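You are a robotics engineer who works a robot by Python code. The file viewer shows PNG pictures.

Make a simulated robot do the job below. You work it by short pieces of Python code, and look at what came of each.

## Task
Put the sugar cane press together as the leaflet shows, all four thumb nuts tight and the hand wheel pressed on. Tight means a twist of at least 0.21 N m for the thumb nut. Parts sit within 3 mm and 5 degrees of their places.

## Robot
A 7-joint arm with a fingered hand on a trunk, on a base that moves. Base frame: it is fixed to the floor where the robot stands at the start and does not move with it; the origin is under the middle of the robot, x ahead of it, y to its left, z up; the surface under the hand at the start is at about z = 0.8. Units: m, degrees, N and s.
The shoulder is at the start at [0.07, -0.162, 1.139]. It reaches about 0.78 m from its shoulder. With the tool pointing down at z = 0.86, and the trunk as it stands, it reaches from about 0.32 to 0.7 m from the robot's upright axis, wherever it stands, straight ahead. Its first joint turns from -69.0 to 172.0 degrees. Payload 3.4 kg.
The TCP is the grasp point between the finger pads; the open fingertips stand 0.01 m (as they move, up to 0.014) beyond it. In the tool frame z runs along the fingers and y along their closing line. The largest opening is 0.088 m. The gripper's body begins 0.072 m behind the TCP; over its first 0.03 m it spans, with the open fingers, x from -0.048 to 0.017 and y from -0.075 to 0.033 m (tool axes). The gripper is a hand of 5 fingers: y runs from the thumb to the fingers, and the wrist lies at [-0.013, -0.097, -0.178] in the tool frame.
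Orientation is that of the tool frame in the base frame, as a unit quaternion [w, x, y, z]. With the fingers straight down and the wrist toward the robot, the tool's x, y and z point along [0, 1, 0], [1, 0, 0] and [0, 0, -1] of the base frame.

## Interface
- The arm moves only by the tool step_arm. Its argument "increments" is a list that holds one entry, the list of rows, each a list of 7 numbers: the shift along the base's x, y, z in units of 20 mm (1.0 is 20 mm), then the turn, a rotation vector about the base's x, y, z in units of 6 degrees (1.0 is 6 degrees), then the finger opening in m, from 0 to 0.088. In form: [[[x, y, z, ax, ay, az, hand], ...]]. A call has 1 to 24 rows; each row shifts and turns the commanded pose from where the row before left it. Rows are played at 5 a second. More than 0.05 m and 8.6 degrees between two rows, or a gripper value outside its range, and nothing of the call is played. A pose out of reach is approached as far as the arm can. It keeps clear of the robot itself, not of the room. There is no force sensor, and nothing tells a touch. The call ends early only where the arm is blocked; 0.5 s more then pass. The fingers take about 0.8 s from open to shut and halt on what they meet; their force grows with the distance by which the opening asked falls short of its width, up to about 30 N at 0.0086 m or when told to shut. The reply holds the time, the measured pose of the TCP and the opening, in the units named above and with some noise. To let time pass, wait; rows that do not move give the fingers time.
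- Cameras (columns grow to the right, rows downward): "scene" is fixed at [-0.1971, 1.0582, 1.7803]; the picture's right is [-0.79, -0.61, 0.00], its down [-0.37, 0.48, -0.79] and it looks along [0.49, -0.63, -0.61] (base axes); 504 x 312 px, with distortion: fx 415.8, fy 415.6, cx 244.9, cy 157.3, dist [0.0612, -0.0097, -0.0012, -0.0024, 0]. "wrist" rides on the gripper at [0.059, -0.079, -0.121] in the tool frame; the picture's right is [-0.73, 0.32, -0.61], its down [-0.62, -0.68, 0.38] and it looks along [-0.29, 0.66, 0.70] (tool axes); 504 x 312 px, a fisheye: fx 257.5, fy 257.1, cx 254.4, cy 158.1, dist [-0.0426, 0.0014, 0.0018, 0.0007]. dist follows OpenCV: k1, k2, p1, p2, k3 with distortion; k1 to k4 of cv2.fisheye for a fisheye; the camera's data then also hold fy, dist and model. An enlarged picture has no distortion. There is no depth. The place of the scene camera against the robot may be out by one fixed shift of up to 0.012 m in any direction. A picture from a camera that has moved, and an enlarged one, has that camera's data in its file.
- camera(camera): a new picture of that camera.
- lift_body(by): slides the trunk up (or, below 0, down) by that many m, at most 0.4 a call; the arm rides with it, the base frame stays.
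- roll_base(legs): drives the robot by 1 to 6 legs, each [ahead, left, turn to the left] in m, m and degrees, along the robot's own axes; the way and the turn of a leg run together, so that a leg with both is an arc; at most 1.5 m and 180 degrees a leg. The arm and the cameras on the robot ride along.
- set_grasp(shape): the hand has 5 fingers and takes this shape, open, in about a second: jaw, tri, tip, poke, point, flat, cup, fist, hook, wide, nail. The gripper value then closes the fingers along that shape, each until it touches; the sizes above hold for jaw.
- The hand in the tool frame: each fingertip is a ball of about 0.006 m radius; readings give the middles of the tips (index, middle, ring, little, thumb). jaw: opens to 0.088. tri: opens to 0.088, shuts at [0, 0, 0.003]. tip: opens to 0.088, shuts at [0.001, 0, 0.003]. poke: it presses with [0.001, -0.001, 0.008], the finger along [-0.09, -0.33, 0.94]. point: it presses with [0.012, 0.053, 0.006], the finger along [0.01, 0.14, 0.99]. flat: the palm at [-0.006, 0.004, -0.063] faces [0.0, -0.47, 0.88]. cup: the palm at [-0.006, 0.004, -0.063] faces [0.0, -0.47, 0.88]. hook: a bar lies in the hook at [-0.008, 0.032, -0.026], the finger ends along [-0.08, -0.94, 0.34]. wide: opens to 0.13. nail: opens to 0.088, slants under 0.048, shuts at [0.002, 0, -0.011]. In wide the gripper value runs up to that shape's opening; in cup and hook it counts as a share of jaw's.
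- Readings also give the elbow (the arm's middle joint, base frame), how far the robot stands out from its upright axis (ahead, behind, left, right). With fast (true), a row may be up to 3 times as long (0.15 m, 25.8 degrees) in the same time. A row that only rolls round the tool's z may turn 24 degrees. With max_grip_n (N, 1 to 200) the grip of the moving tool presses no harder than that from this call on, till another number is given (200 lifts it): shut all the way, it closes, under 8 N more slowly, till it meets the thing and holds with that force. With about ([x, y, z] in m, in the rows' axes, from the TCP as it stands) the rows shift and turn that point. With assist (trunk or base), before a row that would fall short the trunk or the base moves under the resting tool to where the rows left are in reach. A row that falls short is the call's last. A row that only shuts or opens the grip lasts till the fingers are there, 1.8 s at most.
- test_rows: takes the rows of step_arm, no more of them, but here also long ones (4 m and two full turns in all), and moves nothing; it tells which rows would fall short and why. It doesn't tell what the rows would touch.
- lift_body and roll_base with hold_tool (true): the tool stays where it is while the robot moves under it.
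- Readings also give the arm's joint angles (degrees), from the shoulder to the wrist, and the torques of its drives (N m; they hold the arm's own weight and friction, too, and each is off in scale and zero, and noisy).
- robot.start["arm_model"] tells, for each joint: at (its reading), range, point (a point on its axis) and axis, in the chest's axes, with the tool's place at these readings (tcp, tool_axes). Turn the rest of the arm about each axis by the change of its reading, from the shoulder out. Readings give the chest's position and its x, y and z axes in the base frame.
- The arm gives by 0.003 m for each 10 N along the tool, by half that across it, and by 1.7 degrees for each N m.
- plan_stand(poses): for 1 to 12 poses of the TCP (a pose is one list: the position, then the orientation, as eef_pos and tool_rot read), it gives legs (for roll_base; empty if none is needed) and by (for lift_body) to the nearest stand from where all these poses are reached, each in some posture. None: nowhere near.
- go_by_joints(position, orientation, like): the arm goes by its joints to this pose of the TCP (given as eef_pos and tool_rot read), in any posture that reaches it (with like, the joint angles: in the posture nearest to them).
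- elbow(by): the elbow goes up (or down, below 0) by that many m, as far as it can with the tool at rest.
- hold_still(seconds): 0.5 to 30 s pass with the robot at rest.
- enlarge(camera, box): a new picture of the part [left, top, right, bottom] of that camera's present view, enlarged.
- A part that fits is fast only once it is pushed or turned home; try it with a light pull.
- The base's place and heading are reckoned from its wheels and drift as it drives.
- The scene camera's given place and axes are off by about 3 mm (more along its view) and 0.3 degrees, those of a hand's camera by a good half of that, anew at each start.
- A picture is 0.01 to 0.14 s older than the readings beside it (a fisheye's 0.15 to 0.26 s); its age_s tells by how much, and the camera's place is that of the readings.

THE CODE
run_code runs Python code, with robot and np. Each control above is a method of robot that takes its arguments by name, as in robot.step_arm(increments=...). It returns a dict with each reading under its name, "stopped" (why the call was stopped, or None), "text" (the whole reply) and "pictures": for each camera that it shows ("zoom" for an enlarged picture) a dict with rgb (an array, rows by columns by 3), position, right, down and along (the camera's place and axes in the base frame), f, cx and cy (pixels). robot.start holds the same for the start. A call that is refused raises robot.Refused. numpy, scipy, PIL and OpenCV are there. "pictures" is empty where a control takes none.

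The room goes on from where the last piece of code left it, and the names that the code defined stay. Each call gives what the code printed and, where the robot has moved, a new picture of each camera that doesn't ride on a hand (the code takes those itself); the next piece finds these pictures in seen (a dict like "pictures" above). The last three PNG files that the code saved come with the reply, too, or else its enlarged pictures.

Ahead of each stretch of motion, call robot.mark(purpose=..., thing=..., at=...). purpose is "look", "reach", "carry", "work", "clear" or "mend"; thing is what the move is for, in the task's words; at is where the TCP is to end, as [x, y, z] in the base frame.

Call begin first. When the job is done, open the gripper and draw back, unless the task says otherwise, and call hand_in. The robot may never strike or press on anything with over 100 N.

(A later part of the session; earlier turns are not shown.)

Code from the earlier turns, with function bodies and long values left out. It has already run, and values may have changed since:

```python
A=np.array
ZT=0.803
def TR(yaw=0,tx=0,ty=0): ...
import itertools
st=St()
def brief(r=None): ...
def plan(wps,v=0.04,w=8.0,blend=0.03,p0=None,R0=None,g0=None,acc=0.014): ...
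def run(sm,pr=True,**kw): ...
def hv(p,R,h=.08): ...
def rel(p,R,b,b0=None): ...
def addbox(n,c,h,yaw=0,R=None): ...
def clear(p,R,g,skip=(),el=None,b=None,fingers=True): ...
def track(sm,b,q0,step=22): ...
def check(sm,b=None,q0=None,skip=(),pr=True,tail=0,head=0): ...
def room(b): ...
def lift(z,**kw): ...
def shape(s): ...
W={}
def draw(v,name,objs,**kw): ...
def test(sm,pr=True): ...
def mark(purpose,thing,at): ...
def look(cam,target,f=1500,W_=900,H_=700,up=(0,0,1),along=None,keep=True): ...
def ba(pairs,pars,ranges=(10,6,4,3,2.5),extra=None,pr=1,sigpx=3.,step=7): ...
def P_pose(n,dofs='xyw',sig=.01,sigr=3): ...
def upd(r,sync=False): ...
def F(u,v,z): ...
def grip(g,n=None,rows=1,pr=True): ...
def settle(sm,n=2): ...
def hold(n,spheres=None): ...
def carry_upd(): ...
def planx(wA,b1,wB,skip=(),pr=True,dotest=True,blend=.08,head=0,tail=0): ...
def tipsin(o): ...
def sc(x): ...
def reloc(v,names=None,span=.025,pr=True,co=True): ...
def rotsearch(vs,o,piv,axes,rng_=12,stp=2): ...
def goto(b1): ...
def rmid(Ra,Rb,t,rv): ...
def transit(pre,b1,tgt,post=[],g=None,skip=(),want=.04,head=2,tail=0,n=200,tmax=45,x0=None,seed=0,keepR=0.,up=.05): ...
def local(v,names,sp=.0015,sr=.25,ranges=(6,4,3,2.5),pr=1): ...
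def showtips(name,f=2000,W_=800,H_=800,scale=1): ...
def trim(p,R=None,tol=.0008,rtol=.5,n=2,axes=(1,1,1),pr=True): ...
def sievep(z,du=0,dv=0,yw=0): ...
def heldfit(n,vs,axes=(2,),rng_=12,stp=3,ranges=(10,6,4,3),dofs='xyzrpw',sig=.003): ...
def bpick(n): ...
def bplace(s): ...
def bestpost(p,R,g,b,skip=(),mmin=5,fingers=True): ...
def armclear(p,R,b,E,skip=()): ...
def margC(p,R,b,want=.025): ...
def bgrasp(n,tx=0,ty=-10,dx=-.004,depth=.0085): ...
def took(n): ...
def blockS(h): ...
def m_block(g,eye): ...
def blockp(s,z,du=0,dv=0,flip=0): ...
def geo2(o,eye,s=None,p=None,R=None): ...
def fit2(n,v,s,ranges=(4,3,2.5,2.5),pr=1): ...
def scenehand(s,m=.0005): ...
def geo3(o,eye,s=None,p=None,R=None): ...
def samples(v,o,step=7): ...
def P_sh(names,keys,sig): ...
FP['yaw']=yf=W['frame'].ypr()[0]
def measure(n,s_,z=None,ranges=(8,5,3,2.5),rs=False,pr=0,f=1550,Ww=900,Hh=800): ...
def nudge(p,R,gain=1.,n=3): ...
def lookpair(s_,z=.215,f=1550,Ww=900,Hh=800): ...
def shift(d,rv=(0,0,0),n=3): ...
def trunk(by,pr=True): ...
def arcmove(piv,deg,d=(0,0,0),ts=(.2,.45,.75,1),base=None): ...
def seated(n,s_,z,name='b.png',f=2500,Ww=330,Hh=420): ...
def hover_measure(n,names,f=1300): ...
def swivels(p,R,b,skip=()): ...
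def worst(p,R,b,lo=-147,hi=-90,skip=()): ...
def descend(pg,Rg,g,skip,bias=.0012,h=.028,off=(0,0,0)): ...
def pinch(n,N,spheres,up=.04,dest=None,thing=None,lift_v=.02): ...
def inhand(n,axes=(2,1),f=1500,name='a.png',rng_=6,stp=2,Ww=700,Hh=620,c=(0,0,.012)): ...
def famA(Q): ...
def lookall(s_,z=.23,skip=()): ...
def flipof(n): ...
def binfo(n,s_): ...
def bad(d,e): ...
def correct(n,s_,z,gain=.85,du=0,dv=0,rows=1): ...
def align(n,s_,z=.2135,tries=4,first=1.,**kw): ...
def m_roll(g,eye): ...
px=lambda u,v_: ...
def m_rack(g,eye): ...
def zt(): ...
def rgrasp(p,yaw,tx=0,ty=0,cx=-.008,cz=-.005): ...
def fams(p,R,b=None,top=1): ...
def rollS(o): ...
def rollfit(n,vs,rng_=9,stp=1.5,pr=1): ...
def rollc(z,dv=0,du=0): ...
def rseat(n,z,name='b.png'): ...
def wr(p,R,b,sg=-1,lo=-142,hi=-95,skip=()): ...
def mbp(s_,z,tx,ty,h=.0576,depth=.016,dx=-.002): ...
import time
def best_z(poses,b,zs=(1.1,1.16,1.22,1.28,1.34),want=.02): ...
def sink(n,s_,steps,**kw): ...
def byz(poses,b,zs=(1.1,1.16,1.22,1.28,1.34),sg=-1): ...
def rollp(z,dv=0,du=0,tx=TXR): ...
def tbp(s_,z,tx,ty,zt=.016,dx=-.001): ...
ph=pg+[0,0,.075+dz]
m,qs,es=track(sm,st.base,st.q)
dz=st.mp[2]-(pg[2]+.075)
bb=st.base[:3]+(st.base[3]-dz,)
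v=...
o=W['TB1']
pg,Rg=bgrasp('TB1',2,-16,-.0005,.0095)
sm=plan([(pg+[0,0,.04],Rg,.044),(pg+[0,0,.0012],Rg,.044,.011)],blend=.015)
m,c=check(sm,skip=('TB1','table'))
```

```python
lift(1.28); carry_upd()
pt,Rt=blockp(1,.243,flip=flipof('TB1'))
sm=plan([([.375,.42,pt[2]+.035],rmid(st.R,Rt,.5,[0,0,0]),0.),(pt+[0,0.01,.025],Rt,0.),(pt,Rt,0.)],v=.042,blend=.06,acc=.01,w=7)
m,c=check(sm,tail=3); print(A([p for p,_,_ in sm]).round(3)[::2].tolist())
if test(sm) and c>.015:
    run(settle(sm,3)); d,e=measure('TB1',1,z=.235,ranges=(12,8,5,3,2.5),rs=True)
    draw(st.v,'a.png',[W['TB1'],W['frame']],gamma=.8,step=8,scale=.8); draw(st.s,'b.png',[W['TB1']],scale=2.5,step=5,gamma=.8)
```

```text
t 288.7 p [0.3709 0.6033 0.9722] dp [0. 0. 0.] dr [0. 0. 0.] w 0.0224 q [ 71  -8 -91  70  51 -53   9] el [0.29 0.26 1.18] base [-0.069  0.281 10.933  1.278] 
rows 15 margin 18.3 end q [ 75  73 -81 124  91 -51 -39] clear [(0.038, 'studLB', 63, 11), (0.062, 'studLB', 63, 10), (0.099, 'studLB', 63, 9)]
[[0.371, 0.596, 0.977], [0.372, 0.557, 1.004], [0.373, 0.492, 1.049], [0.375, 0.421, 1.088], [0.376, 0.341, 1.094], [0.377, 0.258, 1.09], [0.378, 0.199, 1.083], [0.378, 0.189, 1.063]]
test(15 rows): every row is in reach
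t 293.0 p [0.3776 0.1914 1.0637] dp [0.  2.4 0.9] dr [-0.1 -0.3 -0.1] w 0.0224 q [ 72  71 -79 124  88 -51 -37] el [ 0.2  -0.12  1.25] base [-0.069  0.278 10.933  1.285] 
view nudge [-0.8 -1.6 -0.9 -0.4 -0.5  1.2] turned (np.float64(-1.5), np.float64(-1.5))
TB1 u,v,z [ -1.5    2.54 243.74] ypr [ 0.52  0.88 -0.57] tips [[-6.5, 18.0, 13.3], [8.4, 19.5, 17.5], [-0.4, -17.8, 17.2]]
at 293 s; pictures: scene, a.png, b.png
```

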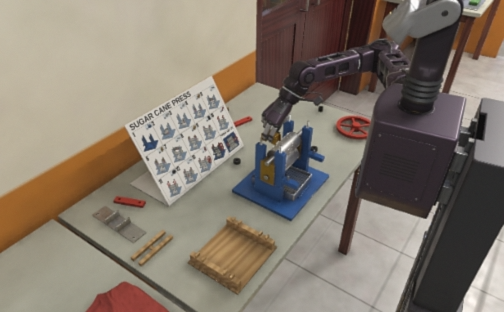

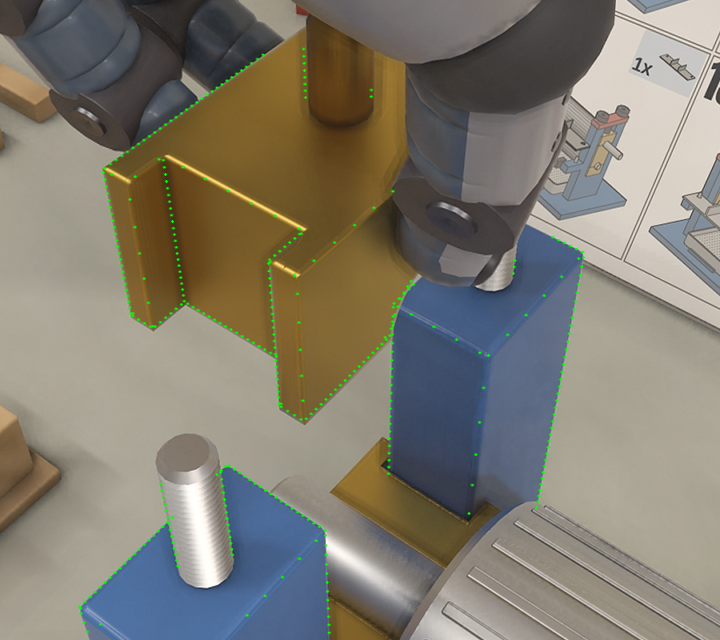

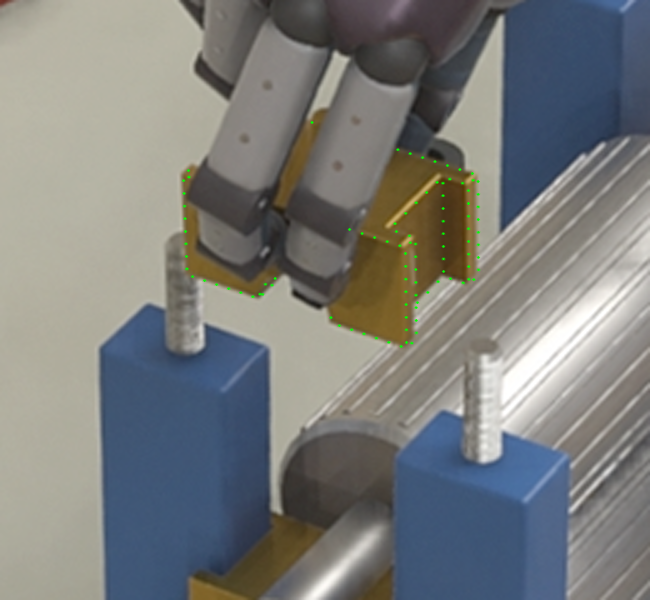

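```python
d,e=align('TB1',1,z=.2135,tries=4); print(bad(d,e))
ok=bad(d,e)<1.05 and sink('TB1',1,[.009,.019])
draw(st.v,'a.png',[W['TB1'],W['frame']],gamma=.8,step=8,scale=.8); draw(st.s,'b.png',[W['TB1']],scale=2.5,step=5,gamma=.8)
```

```text
view nudge [-0.7 -1.9  0.1 -0.1 -0.7  2.2] TB1 u,v,z [ -0.07   0.17 214.81] ypr [-0.33  0.38  0.04] tips [[-6.3, 17.6, 13.3], [8.5, 19.1, 17.5], [-0.0, -18.1, 17.2]]
0.5005553160387065
view nudge [ 0.4  0.5  3.1  6.9  1.6 -0.9] TB1 u,v,z [  2.     0.77 205.07] ypr [-0.19  0.11 -0.04] tips [[-7.5, 16.9, 13.2], [7.3, 18.4, 17.4], [-1.3, -18.9, 17.0]]
view nudge [1.3 0.3 0.6 0.4 1.3 0.3] TB1 u,v,z [  0.59   0.57 186.88] ypr [ 1.16 -0.21 -0.71] tips [[-6.5, 17.6, 13.1], [6.8, 17.4, 17.3], [-1.1, -18.4, 16.5]]
at 297 s; pictures: scene, a.png, b.png
```

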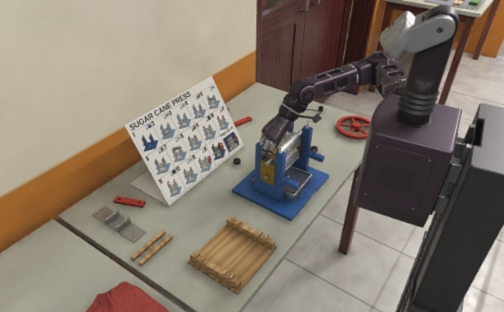

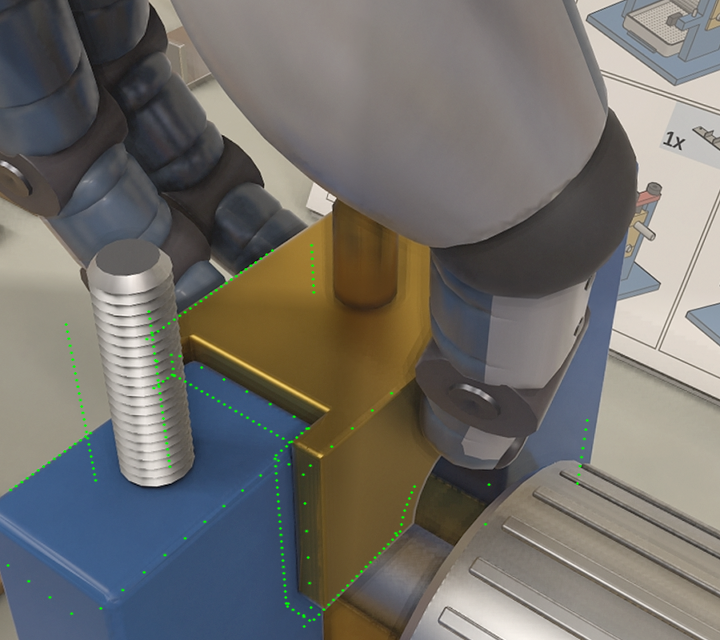

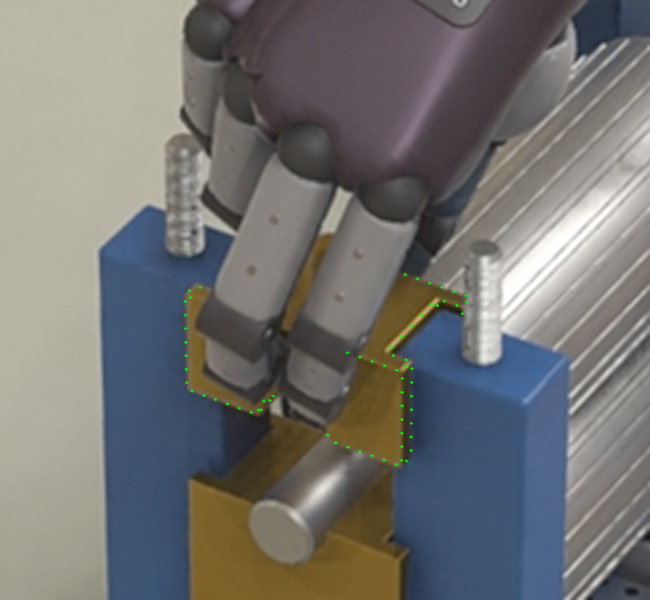

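```python
mark('clear','top block',st.mp+[0,0,.08])
grip(.044,rows=2,pr=False); st.hn=None; st.held=np.zeros((0,4))
s=seated('TB1',1,.1625); brief(); addbox('TB1',F(0,.085,.175),[.026,.015,.0125],yf)
v=look('wrist',F(0,.085,.19),f=1200,W_=900,H_=800); local(v,['frame'],pr=1,ranges=(40,30,20,12,6,4,3)); print((v['nudge']*1000).round(1)); draw(v,'a.png',[W['TB1'],W['frame']],gamma=.8,step=8,scale=.9)
```

```text
t 298.9 p [0.3797 0.1887 1.0055] dp [0.8 2.4 1. ] dr [-0.  -0.1 -0.1] w 0.0438 q [ 68  71 -80 123  84 -46 -38] el [ 0.2  -0.12  1.21] base [-0.069  0.278 10.933  1.257] 
ba n 158 median |r| 0.34 px inl 0.89
nudge [-0.3 -2.6  0.   0.9  0.4  0. ]
[-0.3 -2.6  0.   0.9  0.4  0. ]
at 299 s; pictures: scene, b.png, a.png
```

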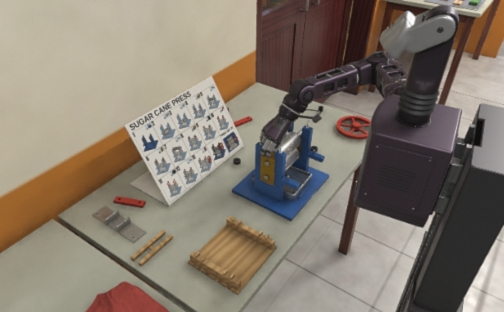

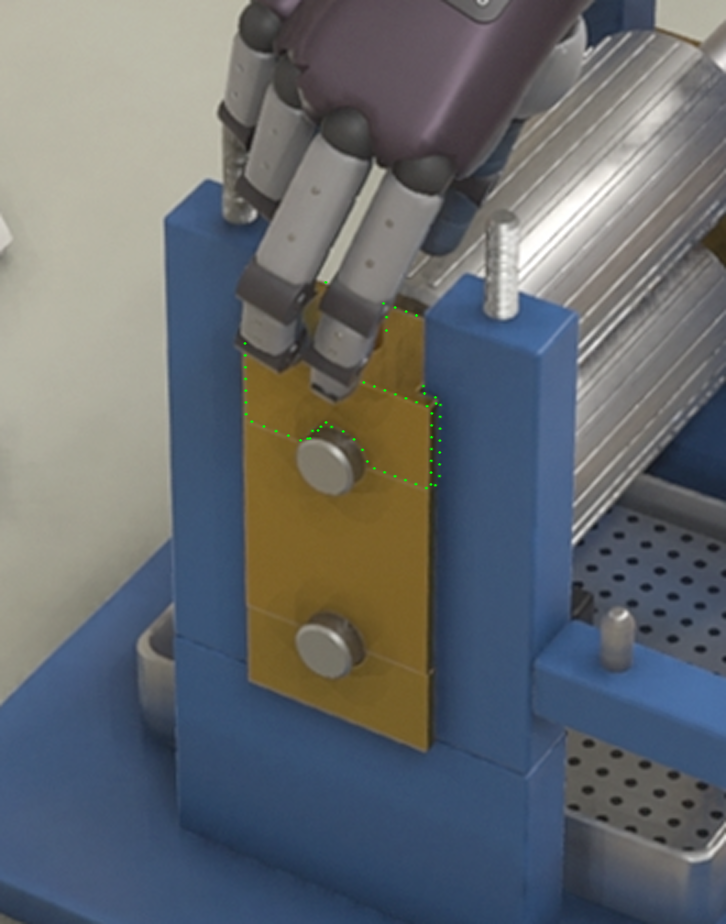

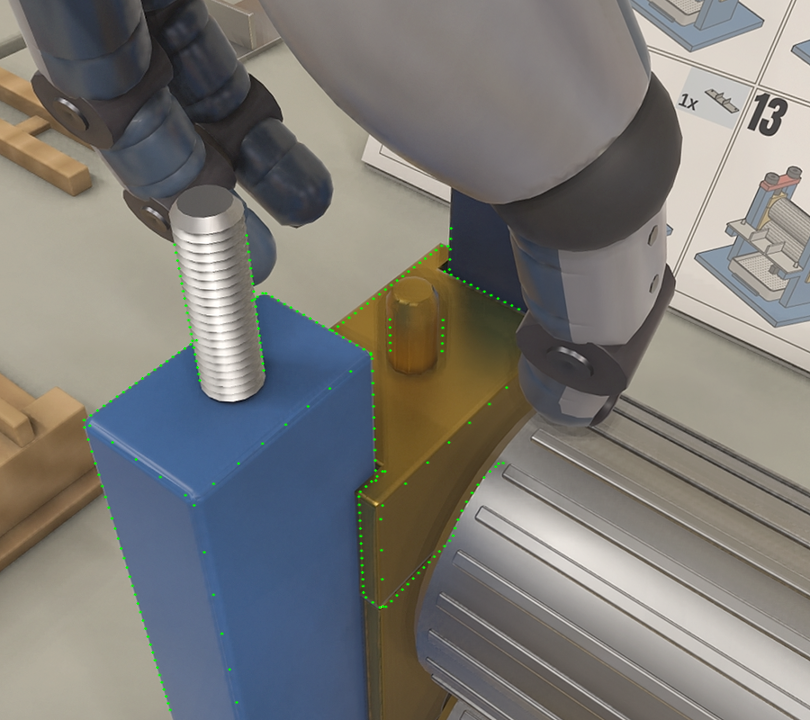

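```python
t0=time.time(); st.shape='tri'
def anyyaw(p,yaws,tx=0,ty=0,h=.07): return [hv(p,TR(y,tx,ty),h) for y in yaws]
def bz(opts,b,zs=(1.12,1.2,1.28,1.36)):
    return max([best_z(o,b,zs) for o in opts],key=lambda a:a[0])
def tb2g(tx,ty):
    o=W['TB2']; R=TR(o.ypr()[0]-90,tx,ty); return o.p+[0,0,.0155]-R@[-.0005,0,.003],R
G={'TB2':[hv(*tb2g(-3,-16),.07)],'TBR':[[tbp(-1,z,-3,-16) for z in(.19,.25)]],
 'buf2':anyyaw(W['buf2'].p+[0,0,.015],(-40,0,40),0,-10),'buf1':anyyaw(W['buf1'].p+[0,0,.015],(0,40,80),0,-10),
 'bufL':[[(F(0,.085,z),TR(yf+90,0,-10)) for z in(.205,.26)]],'bufR':[[(F(0,-.085,z),TR(yf+90,0,-10)) for z in(.205,.26)]],
 'BAR2':[hv(W['BAR2'].p+[0,0,.008],TR(-15,0,-5),.07)]}
res_=[]
for b in itertools.product((.04,.10,.16),(-.2,-.12,-.04,.04),(-15,5,25,45,65)):
    if room(b+(1.3,))<.035: continue
    a=bz(G['TB2'],b)
    if a[0]<8: continue
    print(b,round(room(b+(1.2,)),3),a,[(k,)+bz(G[k],b) for k in('TBR','buf1','buf2','bufL','bufR','BAR2')])
    if time.time()-t0>120: print('cut',b); break
```

```text
(0.04, -0.2, 65) 0.053 (19, 1.12) [('TBR', -1, 1.12), ('buf1', 25, 1.2), ('buf2', 17, 1.2), ('bufL', 28, 1.36), ('bufR', -1, 1.12), ('BAR2', 20, 1.28)]
(0.04, -0.12, 45) 0.113 (13, 1.12) [('TBR', -1, 1.12), ('buf1', 38, 1.36), ('buf2', 25, 1.2), ('bufL', 25, 1.36), ('bufR', -1, 1.12), ('BAR2', 22, 1.2)]
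(0.04, -0.04, 45) 0.131 (13, 1.12) [('TBR', -1, 1.12), ('buf1', 39, 1.36), ('buf2', 29, 1.2), ('bufL', 10, 1.36), ('bufR', -1, 1.12), ('BAR2', 24, 1.2)]
(0.1, -0.12, 25) 0.08 (26, 1.12) [('TBR', -1, 1.12), ('buf1', 45, 1.36), ('buf2', 35, 1.36), ('bufL', 28, 1.28), ('bufR', 1, 1.36), ('BAR2', 23, 1.28)]
(0.1, -0.12, 45) 0.074 (32, 1.12) [('TBR', -1, 1.12), ('buf1', 35, 1.36), ('buf2', 16, 1.2), ('bufL', 19, 1.36), ('bufR', -1, 1.12), ('BAR2', 21, 1.28)]
(0.1, -0.04, 25) 0.099 (30, 1.12) [('TBR', -1, 1.12), ('buf1', 36, 1.36), ('buf2', 26, 1.2), ('bufL', 16, 1.36), ('bufR', -1, 1.12), ('BAR2', 25, 1.28)]
(0.1, -0.04, 45) 0.071 (31, 1.2) [('TBR', -1, 1.12), ('buf1', 30, 1.36), ('buf2', 19, 1.2), ('bufL', 3, 1.36), ('bufR', -1, 1.12), ('BAR2', 26, 1.28)]
(0.1, 0.04, 25) 0.08 (12, 1.2) [('TBR', -1, 1.2), ('buf1', 42, 1.36), ('buf2', 34, 1.2), ('bufL', 2, 1.36), ('bufR', -1, 1.2), ('BAR2', 31, 1.28)]
(0.16, -0.12, 5) 0.056 (13, 1.2) [('TBR', 2, 1.36), ('buf1', 44, 1.36), ('buf2', 41, 1.36), ('bufL', 6, 1.36), ('bufR', 6, 1.36), ('BAR2', 20, 1.28)]
(0.16, -0.12, 25) 0.056 (36, 1.2) [('TBR', -1, 1.12), ('buf1', 34, 1.36), ('buf2', 17, 1.2), ('bufL', 21, 1.2), ('bufR', -1, 1.12), ('BAR2', 21, 1.36)]
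(0.16, -0.04, 5) 0.041 (21, 1.2) [('TBR', -1, 1.2), ('buf1', 43, 1.36), ('buf2', 42, 1.36), ('bufL', 16, 1.36), ('bufR', -1, 1.2), ('BAR2', 21, 1.28)]
(0.16, -0.04, 25) 0.041 (40, 1.2) [('TBR', -1, 1.2), ('buf1', 36, 1.36), ('buf2', 18, 1.2), ('bufL', 11, 1.36), ('bufR', -1, 1.2), ('BAR2', 25, 1.36)]
(0.16, 0.04, 25) 0.024 (21, 1.28) [('TBR', -1, 1.28), ('buf1', 28, 1.36), ('buf2', 13, 1.28), ('bufL', -1, 1.28), ('bufR', -1, 1.28), ('BAR2', 31, 1.36)]
at 299 s; pictures: none, as the robot has not moved
```

```python
t0=time.time()
G['barR']=[[(F(0,-.085,z),TR(yf+90,0,-5)) for z in(.22,.27)]]
for b in itertools.product((-.12,-.06,0.,.06),(-.15,-.05,.05,.15),(-30,-15,0,15,30)):
    if room(b+(1.3,))<.035: continue
    a=bz(G['TBR'],b,(1.2,1.28,1.36))
    if a[0]<13: continue
    r_=[(k,)+bz(G[k],b) for k in('buf1','buf2','bufL','bufR','BAR2','TB2')]
    if min(q[1] for q in r_[:4])>8: print(b,round(room(b+(1.2,)),3),a,r_)
    if time.time()-t0>150: print('cut',b); break
```

```text
(-0.12, -0.15, 15) 0.208 (45, 1.36) [('buf1', 35, 1.12), ('buf2', 39, 1.12), ('bufL', 17, 1.2), ('bufR', 44, 1.36), ('BAR2', -1, 1.12), ('TB2', -1, 1.12)]
(-0.12, -0.15, 30) 0.208 (38, 1.36) [('buf1', 40, 1.2), ('buf2', 30, 1.28), ('bufL', 40, 1.28), ('bufR', 43, 1.36), ('BAR2', -1, 1.12), ('TB2', -1, 1.12)]
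(-0.12, -0.05, 0) 0.272 (43, 1.28) [('buf1', 20, 1.12), ('buf2', 24, 1.12), ('bufL', 16, 1.2), ('bufR', 40, 1.28), ('BAR2', -1, 1.12), ('TB2', -1, 1.12)]
(-0.12, -0.05, 15) 0.272 (39, 1.36) [('buf1', 40, 1.12), ('buf2', 34, 1.12), ('bufL', 37, 1.2), ('bufR', 44, 1.36), ('BAR2', -1, 1.12), ('TB2', -1, 1.12)]
(-0.12, -0.05, 30) 0.272 (30, 1.36) [('buf1', 43, 1.2), ('buf2', 25, 1.2), ('bufL', 44, 1.36), ('bufR', 35, 1.36), ('BAR2', -1, 1.12), ('TB2', -1, 1.12)]
(-0.12, 0.05, 15) 0.272 (36, 1.36) [('buf1', 36, 1.12), ('buf2', 10, 1.12), ('bufL', 43, 1.36), ('bufR', 41, 1.36), ('BAR2', -1, 1.12), ('TB2', -1, 1.12)]
(-0.06, -0.15, 15) 0.161 (35, 1.36) [('buf1', 40, 1.12), ('buf2', 40, 1.28), ('bufL', 21, 1.2), ('bufR', 41, 1.36), ('BAR2', -1, 1.12), ('TB2', -1, 1.12)]
(-0.06, -0.15, 30) 0.161 (25, 1.36) [('buf1', 45, 1.28), ('buf2', 36, 1.12), ('bufL', 40, 1.28), ('bufR', 30, 1.36), ('BAR2', -1, 1.12), ('TB2', -1, 1.12)]
(-0.06, -0.05, 0) 0.223 (36, 1.36) [('buf1', 38, 1.12), ('buf2', 40, 1.2), ('bufL', 20, 1.2), ('bufR', 41, 1.36), ('BAR2', -1, 1.12), ('TB2', -1, 1.12)]
(-0.06, -0.05, 15) 0.222 (25, 1.36) [('buf1', 44, 1.2), ('buf2', 32, 1.2), ('bufL', 39, 1.28), ('bufR', 30, 1.36), ('BAR2', -1, 1.12), ('TB2', -1, 1.12)]
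(-0.06, -0.05, 30) 0.22 (16, 1.36) [('buf1', 45, 1.28), ('buf2', 37, 1.12), ('bufL', 39, 1.36), ('bufR', 21, 1.36), ('BAR2', -1, 1.12), ('TB2', -1, 1.12)]
(-0.06, 0.05, -15) 0.218 (42, 1.36) [('buf1', 29, 1.12), ('buf2', 10, 1.12), ('bufL', 19, 1.2), ('bufR', 40, 1.36), ('BAR2', -1, 1.12), ('TB2', -1, 1.12)]
(-0.06, 0.05, 0) 0.217 (31, 1.36) [('buf1', 39, 1.12), ('buf2', 27, 1.12), ('bufL', 37, 1.28), ('bufR', 36, 1.36), ('BAR2', -1, 1.12), ('TB2', -1, 1.12)]
(-0.06, 0.05, 15) 0.218 (22, 1.36) [('buf1', 40, 1.2), ('buf2', 25, 1.2), ('bufL', 35, 1.36), ('bufR', 26, 1.36), ('BAR2', -1, 1.12), ('TB2', -1, 1.12)]
(0.0, -0.15, 15) 0.116 (23, 1.36) [('buf1', 45, 1.2), ('buf2', 41, 1.36), ('bufL', 21, 1.2), ('bufR', 28, 1.36), ('BAR2', -1, 1.12), ('TB2', -1, 1.12)]
(0.0, -0.15, 30) 0.116 (13, 1.36) [('buf1', 43, 1.2), ('buf2', 38, 1.2), ('bufL', 38, 1.28), ('bufR', 18, 1.36), ('BAR2', 12, 1.12), ('TB2', -1, 1.12)]
(0.0, -0.05, 0) 0.174 (22, 1.36) [('buf1', 44, 1.28), ('buf2', 45, 1.2), ('bufL', 21, 1.28), ('bufR', 27, 1.36), ('BAR2', -1, 1.12), ('TB2', -1, 1.12)]
(0.0, 0.05, -15) 0.168 (27, 1.36) [('buf1', 44, 1.2), ('buf2', 38, 1.12), ('bufL', 21, 1.2), ('bufR', 32, 1.36), ('BAR2', -1, 1.12), ('TB2', -1, 1.12)]
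(0.0, 0.05, 0) 0.167 (17, 1.36) [('buf1', 43, 1.2), ('buf2', 38, 1.12), ('bufL', 34, 1.36), ('bufR', 21, 1.36), ('BAR2', -1, 1.12), ('TB2', -1, 1.12)]
(0.0, 0.15, 0) 0.167 (19, 1.36) [('buf1', 48, 1.2), ('buf2', 24, 1.12), ('bufL', 23, 1.36), ('bufR', 23, 1.36), ('BAR2', -1, 1.12), ('TB2', -1, 1.12)]
(0.06, -0.15, 15) 0.077 (14, 1.36) [('buf1', 45, 1.28), ('buf2', 35, 1.36), ('bufL', 18, 1.2), ('bufR', 18, 1.36), ('BAR2', 18, 1.12), ('TB2', -1, 1.12)]
(0.06, 0.05, -15) 0.127 (14, 1.36) [('buf1', 44, 1.28), ('buf2', 44, 1.2), ('bufL', 22, 1.28), ('bufR', 18, 1.36), ('BAR2', -1, 1.12), ('TB2', -1, 1.12)]
(0.06, 0.15, -30) 0.117 (25, 1.36) [('buf1', 41, 1.12), ('buf2', 15, 1.12), ('bufL', 25, 1.2), ('bufR', 29, 1.36), ('BAR2', -1, 1.12), ('TB2', -1, 1.12)]
(0.06, 0.15, -15) 0.127 (15, 1.36) [('buf1', 45, 1.2), ('buf2', 27, 1.12), ('bufL', 20, 1.36), ('bufR', 19, 1.36), ('BAR2', -1, 1.12), ('TB2', -1, 1.12)]
at 299 s; pictures: none, as the robot has not moved
```

```python
pg,Rg=tb2g(-3,-16); print(clear(pg,Rg,.044,('TB2','table')))
for b in((.10,-.08,28),(.09,-.08,32),(.11,-.09,28)):
    print(b,[round(room(b+(z,)),3) for z in(1.2,1.26)],byz(hv(pg,Rg,.08),b),wr(pg,Rg,b+(1.2,)))
b1=(.11,-.085,29,1.2); ph=pg+[0,0,.09]
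wA,b1,wB=transit([(st.p+[0,0,.075],None,.044)],b1,(ph,Rg),post=[(pg,Rg,.044)],g=.044,skip=('TB2',),want=.04,head=2,up=.03)
print([(w[0].round(3)) for w in wA+wB])
```

```text
(0.03910715121357628, 'wall', 7)
(0.1, -0.08, 28) [np.float64(0.103), np.float64(0.114)] [33, 26, 12, -1, -1] (17, 0.107)
(0.09, -0.08, 32) [np.float64(0.114), np.float64(0.114)] [34, 25, 11, -1, -1] (16, 0.107)
(0.11, -0.09, 28) [np.float64(0.096), np.float64(0.103)] [32, 31, 17, -1, -1] (22, 0.107)
score -1.2 A [0.4  0.16 1.12] B [ 0.73 -0.09  0.94]
rows 6 14 margin 22.8 after drive [ 0.6  -0.05  1.06] clear [(0.04, 'studLB', 9), (0.075, 'studLB', 4), (0.043, 'leaflet', 2)] room 0.095 end q [ 54  45 -66  55  42 -38  20]
test(20 rows): every row is in reach
[array([0.379, 0.186, 1.08 ]), array([0.405, 0.162, 1.121]), array([ 0.728, -0.089,  0.944]), array([ 0.845, -0.129,  0.91 ])]
at 299 s; pictures: scene
```

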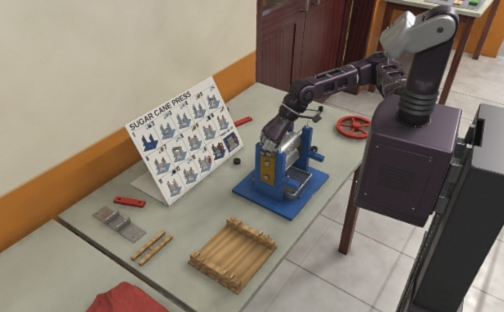

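```python
mark('reach','top block',pg)
run(plan(wA,blend=.08),pr=False); goto(b1)
cam=st.mp+st.mR@[.059,-.079,-.121]; al=st.mR@[-.29,.66,.70]; tg=cam+al*(ZT-cam[2])/al[2]; print(tg.round(2))
v=look('wrist',tg,f=420,W_=1000,H_=760); names=[k for k in('BAR2','TB2','nutD','buf1','nutB','nutC','frame','nutA')]
reloc(v,names,span=.025); draw(v,'a.png',[W[k] for k in names],step=6,gamma=.85)
```

```text
t 303.3 p [ 0.5994 -0.0409  1.1245] dp [0. 0. 0.] dr [0. 0. 0.] w 0.0438 q [ 80  72 -70 117 101 -63 -30] el [ 0.5  -0.38  1.25] base [ 0.115 -0.087 29.633  1.258] 
t 304.7 p [ 0.5978 -0.0398  1.0667] dp [0. 0. 0.] dr [0. 0. 0.] w 0.0438 q [ 80  72 -69 117 101 -63 -31] el [ 0.5  -0.37  1.19] base [ 0.112 -0.087 29.633  1.2  ] 
[0.71 0.31 0.8 ]
ba n 624 median |r| 0.71 px inl 0.87
reloc shift mm [-4.1 -1.8  0. ] deg -0.8
at 305 s; pictures: scene, a.png
```

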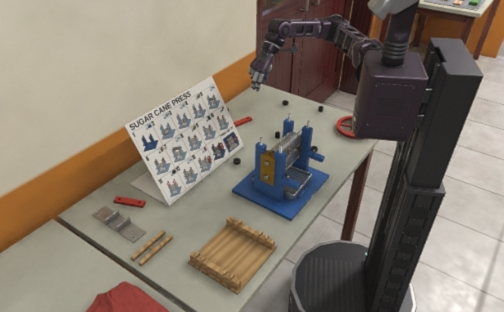

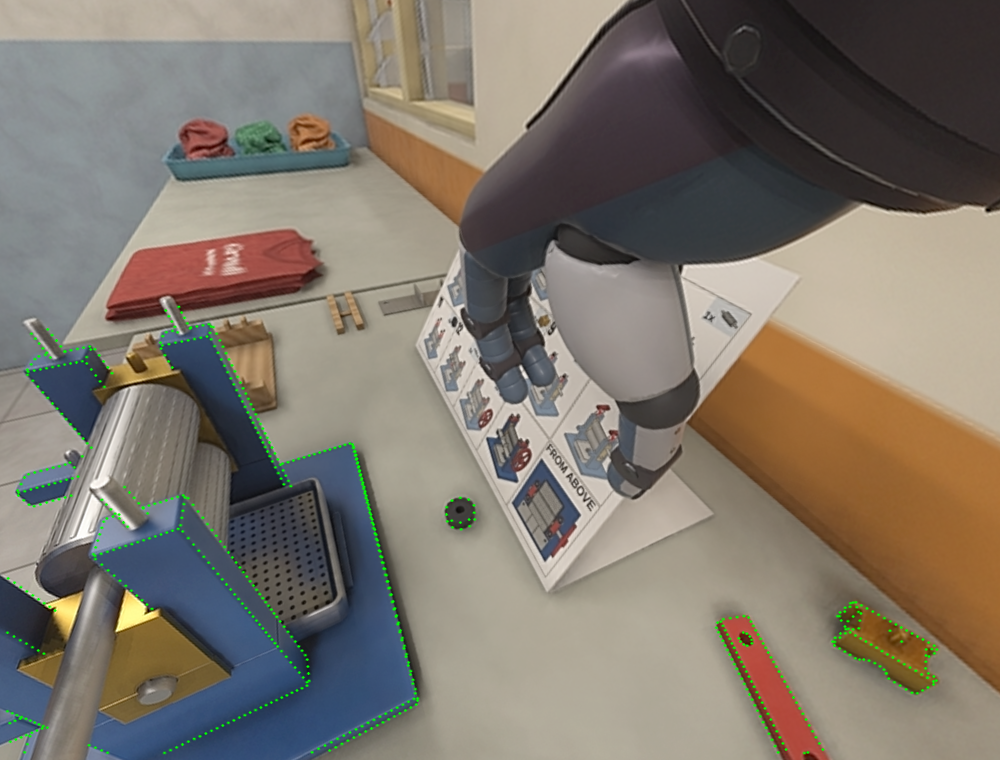

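```python
ph=pg+[0,0,.07]; sm=plan([(wB[0][0]+[0,-.01,0],wB[0][1],.044),(ph,Rg,.044)],blend=.08,v=.045); m,c=check(sm,skip=('TB2',))
if test(sm+plan([(pg,Rg,.044)],p0=ph,R0=Rg)) and c>.03:
    run(settle(sm,3)); o=W['TB2']
    v=look('wrist',o.p+[-.02,0,0.01],f=800,W_=1000,H_=800); reloc(v,['TB2','BAR2'],span=.008); ba([(v,o)],P_pose('TB2','xyw',.002,1.5),ranges=(4,3,2.5)); print(o)
    draw(v,'a.png',[W['BAR2'],o],step=7,gamma=.85)
```

```text
rows 12 margin 35.8 end q [ 68  53 -82  65  50 -43  25] clear [(0.039, 'wall', 7, 11), (0.045, 'wall', 7, 10), (0.049, 'leaflet', 7, 4)]
test(17 rows): every row is in reach
t 308.4 p [ 0.8462 -0.1314  0.8897] dp [ 0.8 -1.9  0.2] dr [-0.1  0.  -0. ] w 0.0435 q [ 66  53 -77  66  48 -45  24] el [ 0.54 -0.29  1.12] base [ 0.109 -0.081 28.831  1.199] 
ba n 370 median |r| 0.71 px inl 0.75
reloc shift mm [-0.8  1.3 -0. ] deg 0.02
ba n 180 median |r| 0.61 px inl 0.89
p=[ 0.8465 -0.1308  0.8013] ypr=[117.87   0.     0.  ]
at 308 s; pictures: scene, a.png
```

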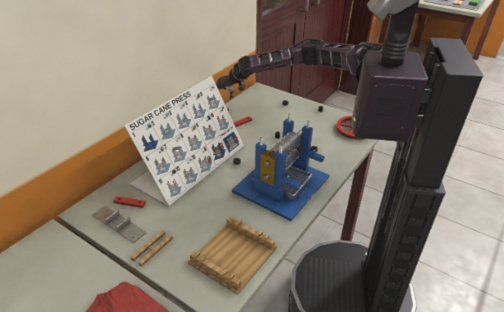

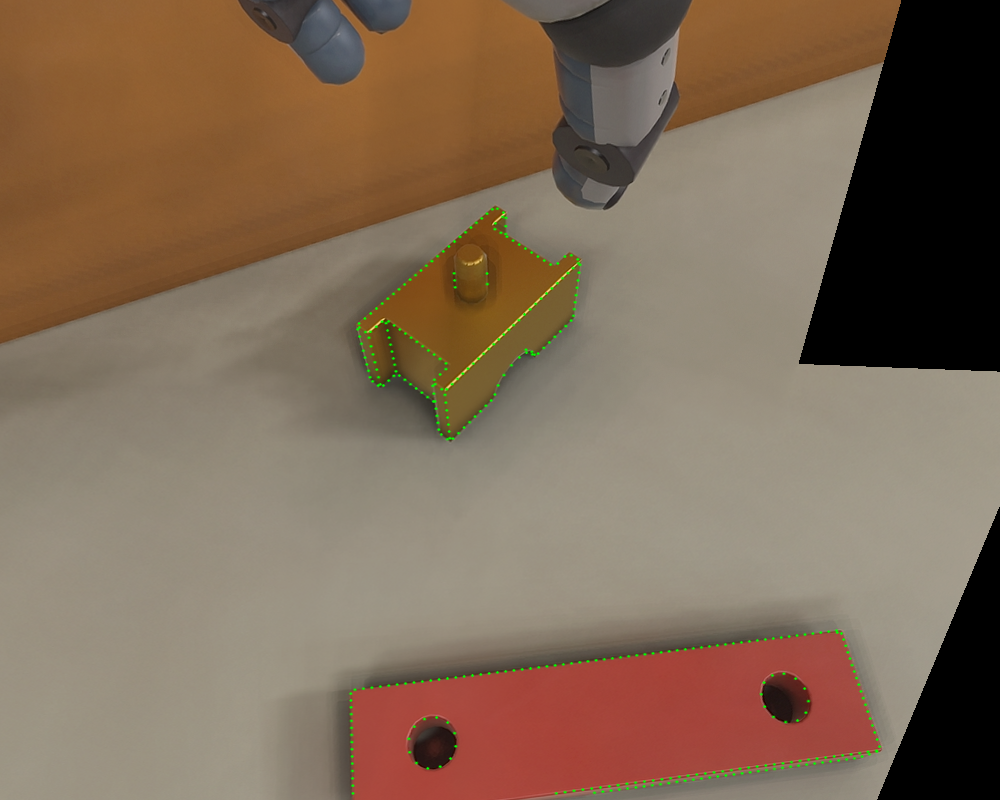

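```python
pg,Rg=tb2g(-3,-16); descend(pg,Rg,.044,('TB2','table'))
pinch('TB2',20,blockS(.025)+[[0,0,.033,.004]],up=.035,dest=tbp(-1,.183,-3,-16)[0],thing='top block')
upd(robot.hold_still(seconds=.5)); carry_upd()
v=look('wrist',o.p+[0,0,.012],f=1400,W_=760,H_=720); rotsearch([v],o,st.mp,[o.R[:,2],o.R[:,1]],6,2); ba([(v,o)],P_pose('TB2','xyzrpw',.0015,2),ranges=(12,8,5,3,2.5),step=5); hold('TB2'); print(o,st.r['gripper_width'],tipsin(o)[[0,1,4]].tolist(),flipof('TB2')); draw(v,'a.png',[o],gamma=.8,step=8,scale=.8)
```

```text
rows 6 margin 23.1 end q [ 48  43 -51  54  39 -41  11] clear [(0.039, 'wall', 7, 4), (0.039, 'wall', 7, 5), (0.039, 'wall', 7, 3)]
test(6 rows): every row is in reach
at grasp: err mm [ 0.5 -1.5 -0.3] q [ 59.  47. -77.  54.  46. -35.  23.] el [ 0.52 -0.27  1.09]
in hand [ 5.0005 -0.533  17.0433] [-177.1   16.1    0.7]
w 0.0223 [[5.5, -17.5, 13.1], [-8.7, -17.6, 18.4], [-0.8, 19.2, 15.1]]
turned (np.float64(4.0), np.float64(4.0))
ba n 204 median |r| 0.77 px inl 0.73
in hand [ 6.3205 -1.6755 16.9215] [-178.6   15.4   -1.3]
p=[ 0.8451 -0.1301  0.8371] ypr=[119.78   0.74  -1.08] 0.0221 [[3.4, -19.0, 13.1], [-10.2, -18.1, 18.0], [-1.7, 17.8, 15.6]] 180
at 313 s; pictures: scene, a.png
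```

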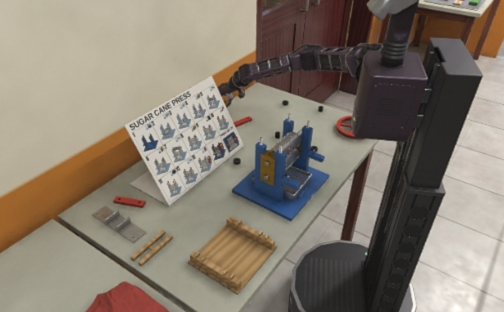

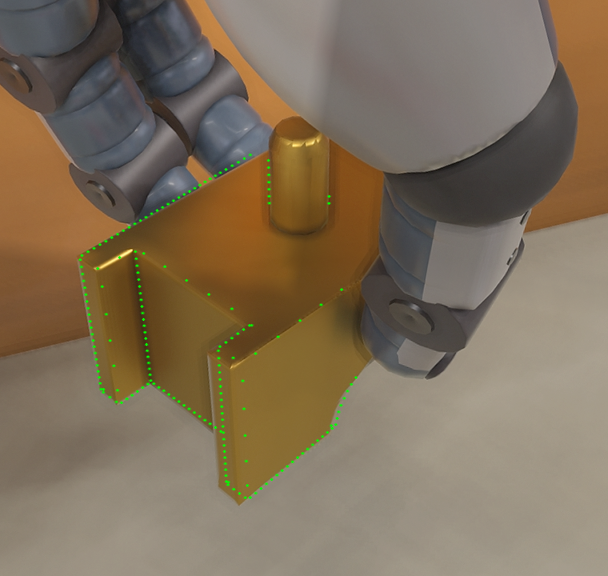

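```python
FL=180; pt,Rt=blockp(-1,.262,flip=FL)
for b in((-.07,-.09,20),(-.06,-.1,20),(-.08,-.09,22)):
    print(b,[(k,[max(byz(o_,b,(z,))[0] for o_ in G[k]) for z in(1.2,1.26,1.32)]) for k in('TBR','buf1','buf2','bufL','bufR')])
b1=(-.07,-.09,20,1.29)
wA,b1,wB=transit([(st.p+[-.01,0,.03],None,0.)],b1,(pt,Rt),post=[blockp(-1,.243,flip=FL)+(0.,)],g=0.,want=.035,head=2,tail=1,up=.05)
print([(w[0].round(3)) for w in wA+wB])
```

```text
(-0.07, -0.09, 20) [('TBR', [22, 22, 24]), ('buf1', [42, 41, 21]), ('buf2', [15, 41, 23]), ('bufL', [37, 38, 37]), ('bufR', [27, 27, 29])]
(-0.06, -0.1, 20) [('TBR', [21, 21, 23]), ('buf1', [41, 44, 25]), ('buf2', [13, 36, 29]), ('bufL', [36, 37, 36]), ('bufR', [26, 26, 28])]
(-0.08, -0.09, 22) [('TBR', [23, 23, 25]), ('buf1', [42, 38, 18]), ('buf2', [16, 40, 19]), ('bufL', [39, 40, 39]), ('bufR', [28, 28, 30])]
score -0.2 A [ 0.76 -0.08  0.93] B [ 0.46 -0.09  1.1 ]
rows 6 11 margin 23.6 after drive [ 0.57 -0.19  1.02] clear [(0.042, 'leaflet', 0), (0.054, 'leaflet', 2), (0.037, 'studRB', 45)] room 0.118 end q [ 69  49 -76 120  64 -56  -4]
test(17 rows): every row is in reach
[array([ 0.836, -0.13 ,  0.886]), array([ 0.757, -0.078,  0.927]), array([ 0.462, -0.089,  1.095]), array([0.388, 0.019, 1.081])]
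at 313 s; pictures: scene
```

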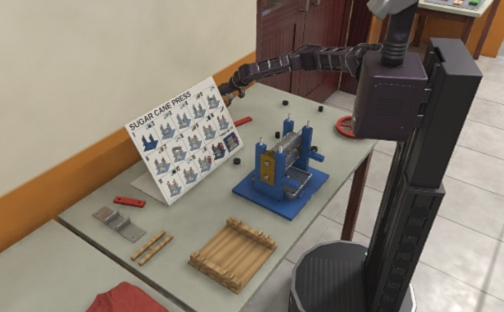

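```python
wB=[([.48,-.10,1.10],rmid(rel(st.p,st.R,st.base,b1)[1],Rt,.7,[0,0,0]),0.),(pt,Rt,0.)]
m,c,al=planx([],b1,wB,skip=())
if m>5 and c>.025:
    goto(b1); carry_upd(); sm=plan(wB,blend=.08,v=.042,acc=.011); m,c=check(sm)
    assert test(sm); run(settle(sm,3)); carry_upd()
    v=look('wrist',F(0,-.03,.17),f=700,W_=1100,H_=900); reloc(v,['frame','R2','MB2','TB1','MB1','nutD'],span=.02)
    draw(v,'a.png',[W[k] for k in('frame','R2','MB2','TB1','TB2','nutD')],gamma=.8,step=8,scale=.8)
```

```text
rows 0 14 margin 23.6 after drive [ 0.65 -0.25  0.95] clear [(0.058, 'wall', 15), (0.027, 'studRB', 39)] room 0.118 end q [ 73  49 -77 120  67 -57  -3]
test(14 rows): every row is in reach
t 315.1 p [ 0.846  -0.1315  0.9424] dp [0. 0. 0.] dr [0. 0. 0.] w 0.022 q [ 63  50 -78  61  47 -40  24] el [ 0.54 -0.28  1.19] base [ 0.108 -0.078 28.848  1.288] 
t 317.3 p [ 0.6524 -0.2597  0.9427] dp [0. 0. 0.] dr [0. 0. 0.] w 0.022 q [ 63  50 -78  61  47 -40  24] el [ 0.33 -0.36  1.2 ] base [-0.068 -0.094 19.648  1.287] 
rows 14 margin 23.6 end q [ 74  48 -78 120  67 -57  -2] clear [(0.027, 'studRB', 39, 12), (0.028, 'studRB', 39, 13), (0.03, 'studRB', 39, 11)]
test(14 rows): every row is in reach
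t 320.7 p [0.3891 0.0201 1.0818] dp [0.7 1.3 0.4] dr [0.1 0.  0. ] w 0.0219 q [ 76  48 -79 120  67 -56  -2] el [ 0.35 -0.34  1.24] base [-0.071 -0.094 19.648  1.289] 
ba n 1091 median |r| 0.58 px inl 0.85
reloc shift mm [2.  0.9 0. ] deg 0.07
at 321 s; pictures: scene, a.png
```

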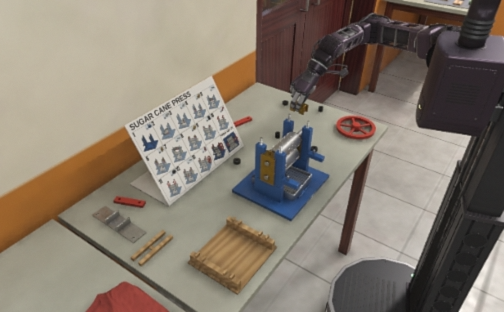

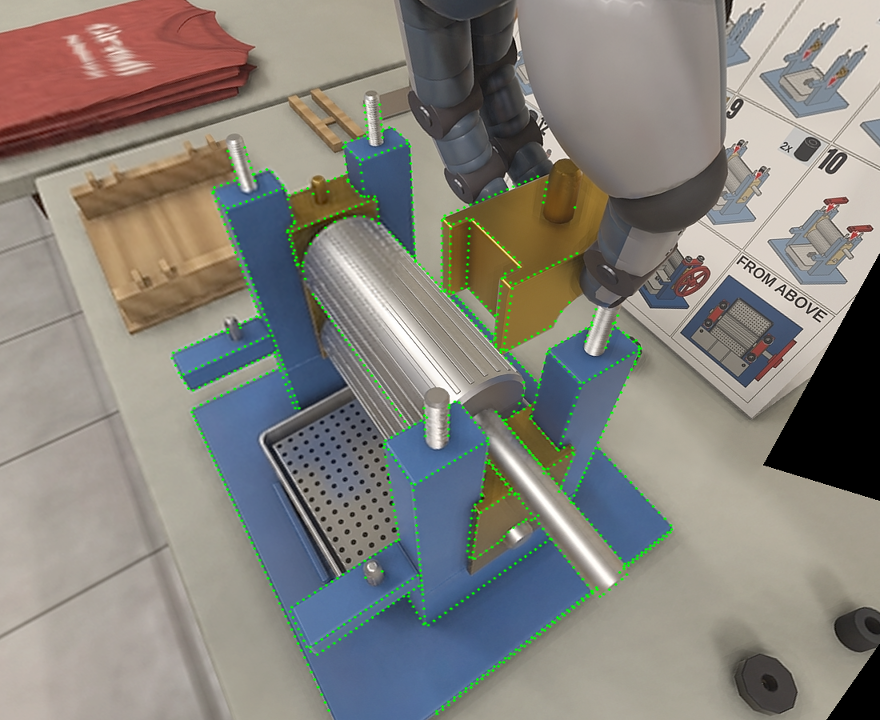

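```python
d,e=measure('TB2',-1,z=.245,ranges=(12,8,5,3,2.5),rs=True,f=1300)
d,e=align('TB2',-1,z=.2135,tries=4); print(bad(d,e))
draw(st.v,'a.png',[W['TB2'],W['frame']],gamma=.8,step=8,scale=.8); draw(st.s,'b.png',[W['TB2']],scale=2.5,step=5,gamma=.8)
```

```text
view nudge [ 0.2 -0.3 -0.8 -0.2 -0.3 -0. ] turned (np.float64(-1.5), np.float64(1.5))
TB2 u,v,z [  2.16   1.01 263.05] ypr [-1.43 -0.97 -0.15] tips [[3.2, -19.9, 12.7], [-10.5, -19.4, 17.3], [-4.0, 17.0, 15.2]]
view nudge [1.1 1.3 1.4 1.5 0.1 1. ] TB2 u,v,z [ -3.08   0.57 213.52] ypr [0.39 0.33 0.42] tips [[3.6, -18.8, 13.6], [-10.0, -18.2, 18.4], [-3.2, 18.1, 16.5]]
view nudge [ 1.8  0.7  0.8 -0.3  1.5 -0. ] TB2 u,v,z [  0.72   0.34 213.32] ypr [ 1.82  0.34 -0.54] tips [[4.8, -18.0, 13.5], [-8.8, -17.0, 18.2], [-1.1, 19.2, 16.0]]
view nudge [-0.1  0.1 -0.3  0.5  0.2 -0.7] TB2 u,v,z [  1.38   0.15 214.34] ypr [ 0.51  0.37 -0.36] tips [[2.7, -19.8, 12.6], [-9.5, -19.9, 15.3], [-3.0, 17.4, 15.1]]
view nudge [-0.5  0.   0.8  0.1  0.4 -1.1] TB2 u,v,z [  0.23  -0.85 213.02] ypr [-0.89  0.17 -0.68] tips [[3.3, -19.0, 14.7], [-9.7, -19.1, 19.9], [-3.1, 16.4, 17.2]]
2.005003726027689
at 326 s; pictures: scene, a.png, b.png
```

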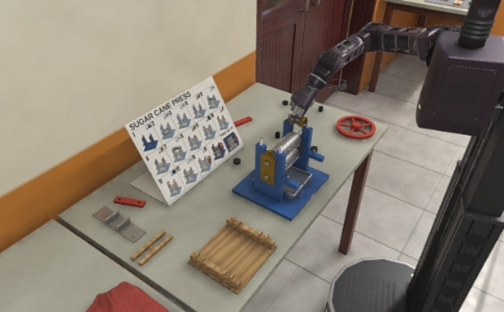

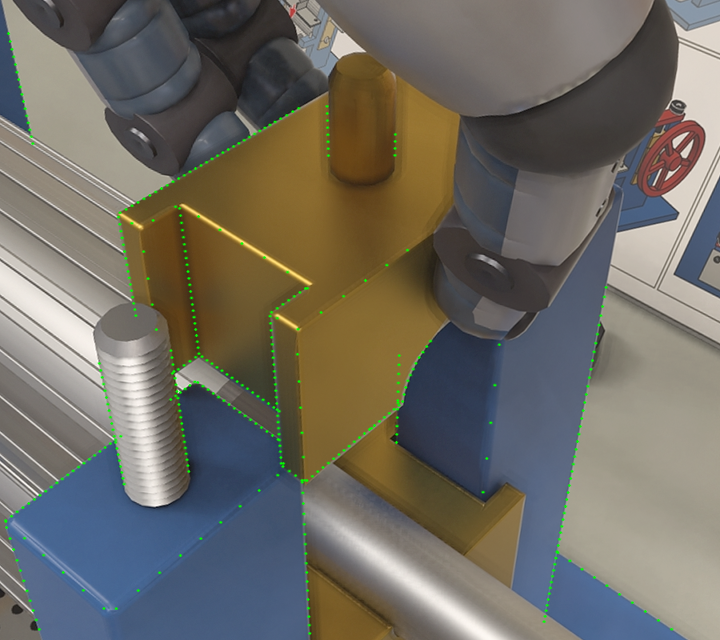

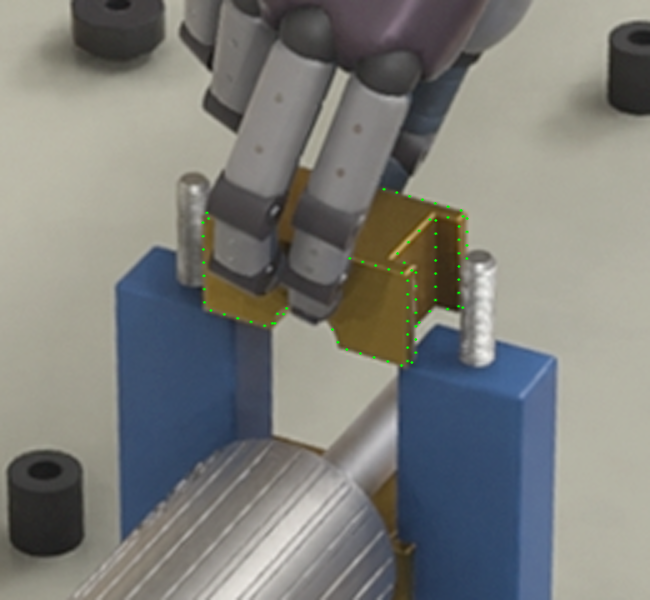

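```python
d,e=align('TB2',-1,z=.2135,tries=3,first=.75); print(bad(d,e))
ok=bad(d,e)<1.1 and sink('TB2',-1,[.009,.018])
draw(st.v,'a.png',[W['TB2'],W['frame']],gamma=.8,step=8,scale=.8); draw(st.s,'b.png',[W['TB2']],scale=2.5,step=5,gamma=.8)
```

```text
view nudge [ 0.  -0.3  0.   0.9  0.4 -1.2] TB2 u,v,z [  0.11   0.4  212.7 ] ypr [-0.55  0.21  0.25] tips [[3.0, -19.0, 13.7], [-9.8, -17.4, 18.1], [-3.1, 16.5, 15.3]]
view nudge [ 0.2 -0.2 -0.1 -0.1  0.8 -0.6] TB2 u,v,z [ -1.02   0.87 213.11] ypr [-2.95  0.37  1.18] tips [[3.4, -19.1, 13.4], [-9.5, -18.1, 17.9], [-2.9, 17.7, 15.6]]
view nudge [ 0.4 -0.1  0.4  0.7  0.3 -0.7] TB2 u,v,z [ -0.26   0.32 214.33] ypr [-0.52 -0.5   0.45] tips [[3.8, -18.7, 13.6], [-9.1, -17.7, 18.0], [-2.6, 18.1, 15.5]]
0.879453766656543
view nudge [ 1.2  0.3  0.2 -0.2  0.4 -0.9] TB2 u,v,z [ -0.05   0.27 205.14] ypr [ 0.55 -0.95 -0.  ] tips [[4.0, -19.2, 12.9], [-9.0, -17.9, 17.2], [-2.1, 17.0, 15.2]]
view nudge [-1.1  0.3  1.5 -0.9 -1.5  0.6] TB2 u,v,z [  0.38   0.26 187.69] ypr [ 0.75  1.18 -1.15] tips [[4.2, -18.7, 15.3], [-8.6, -17.3, 20.1], [-1.7, 17.6, 17.1]]
at 332 s; pictures: scene, a.png, b.png
```

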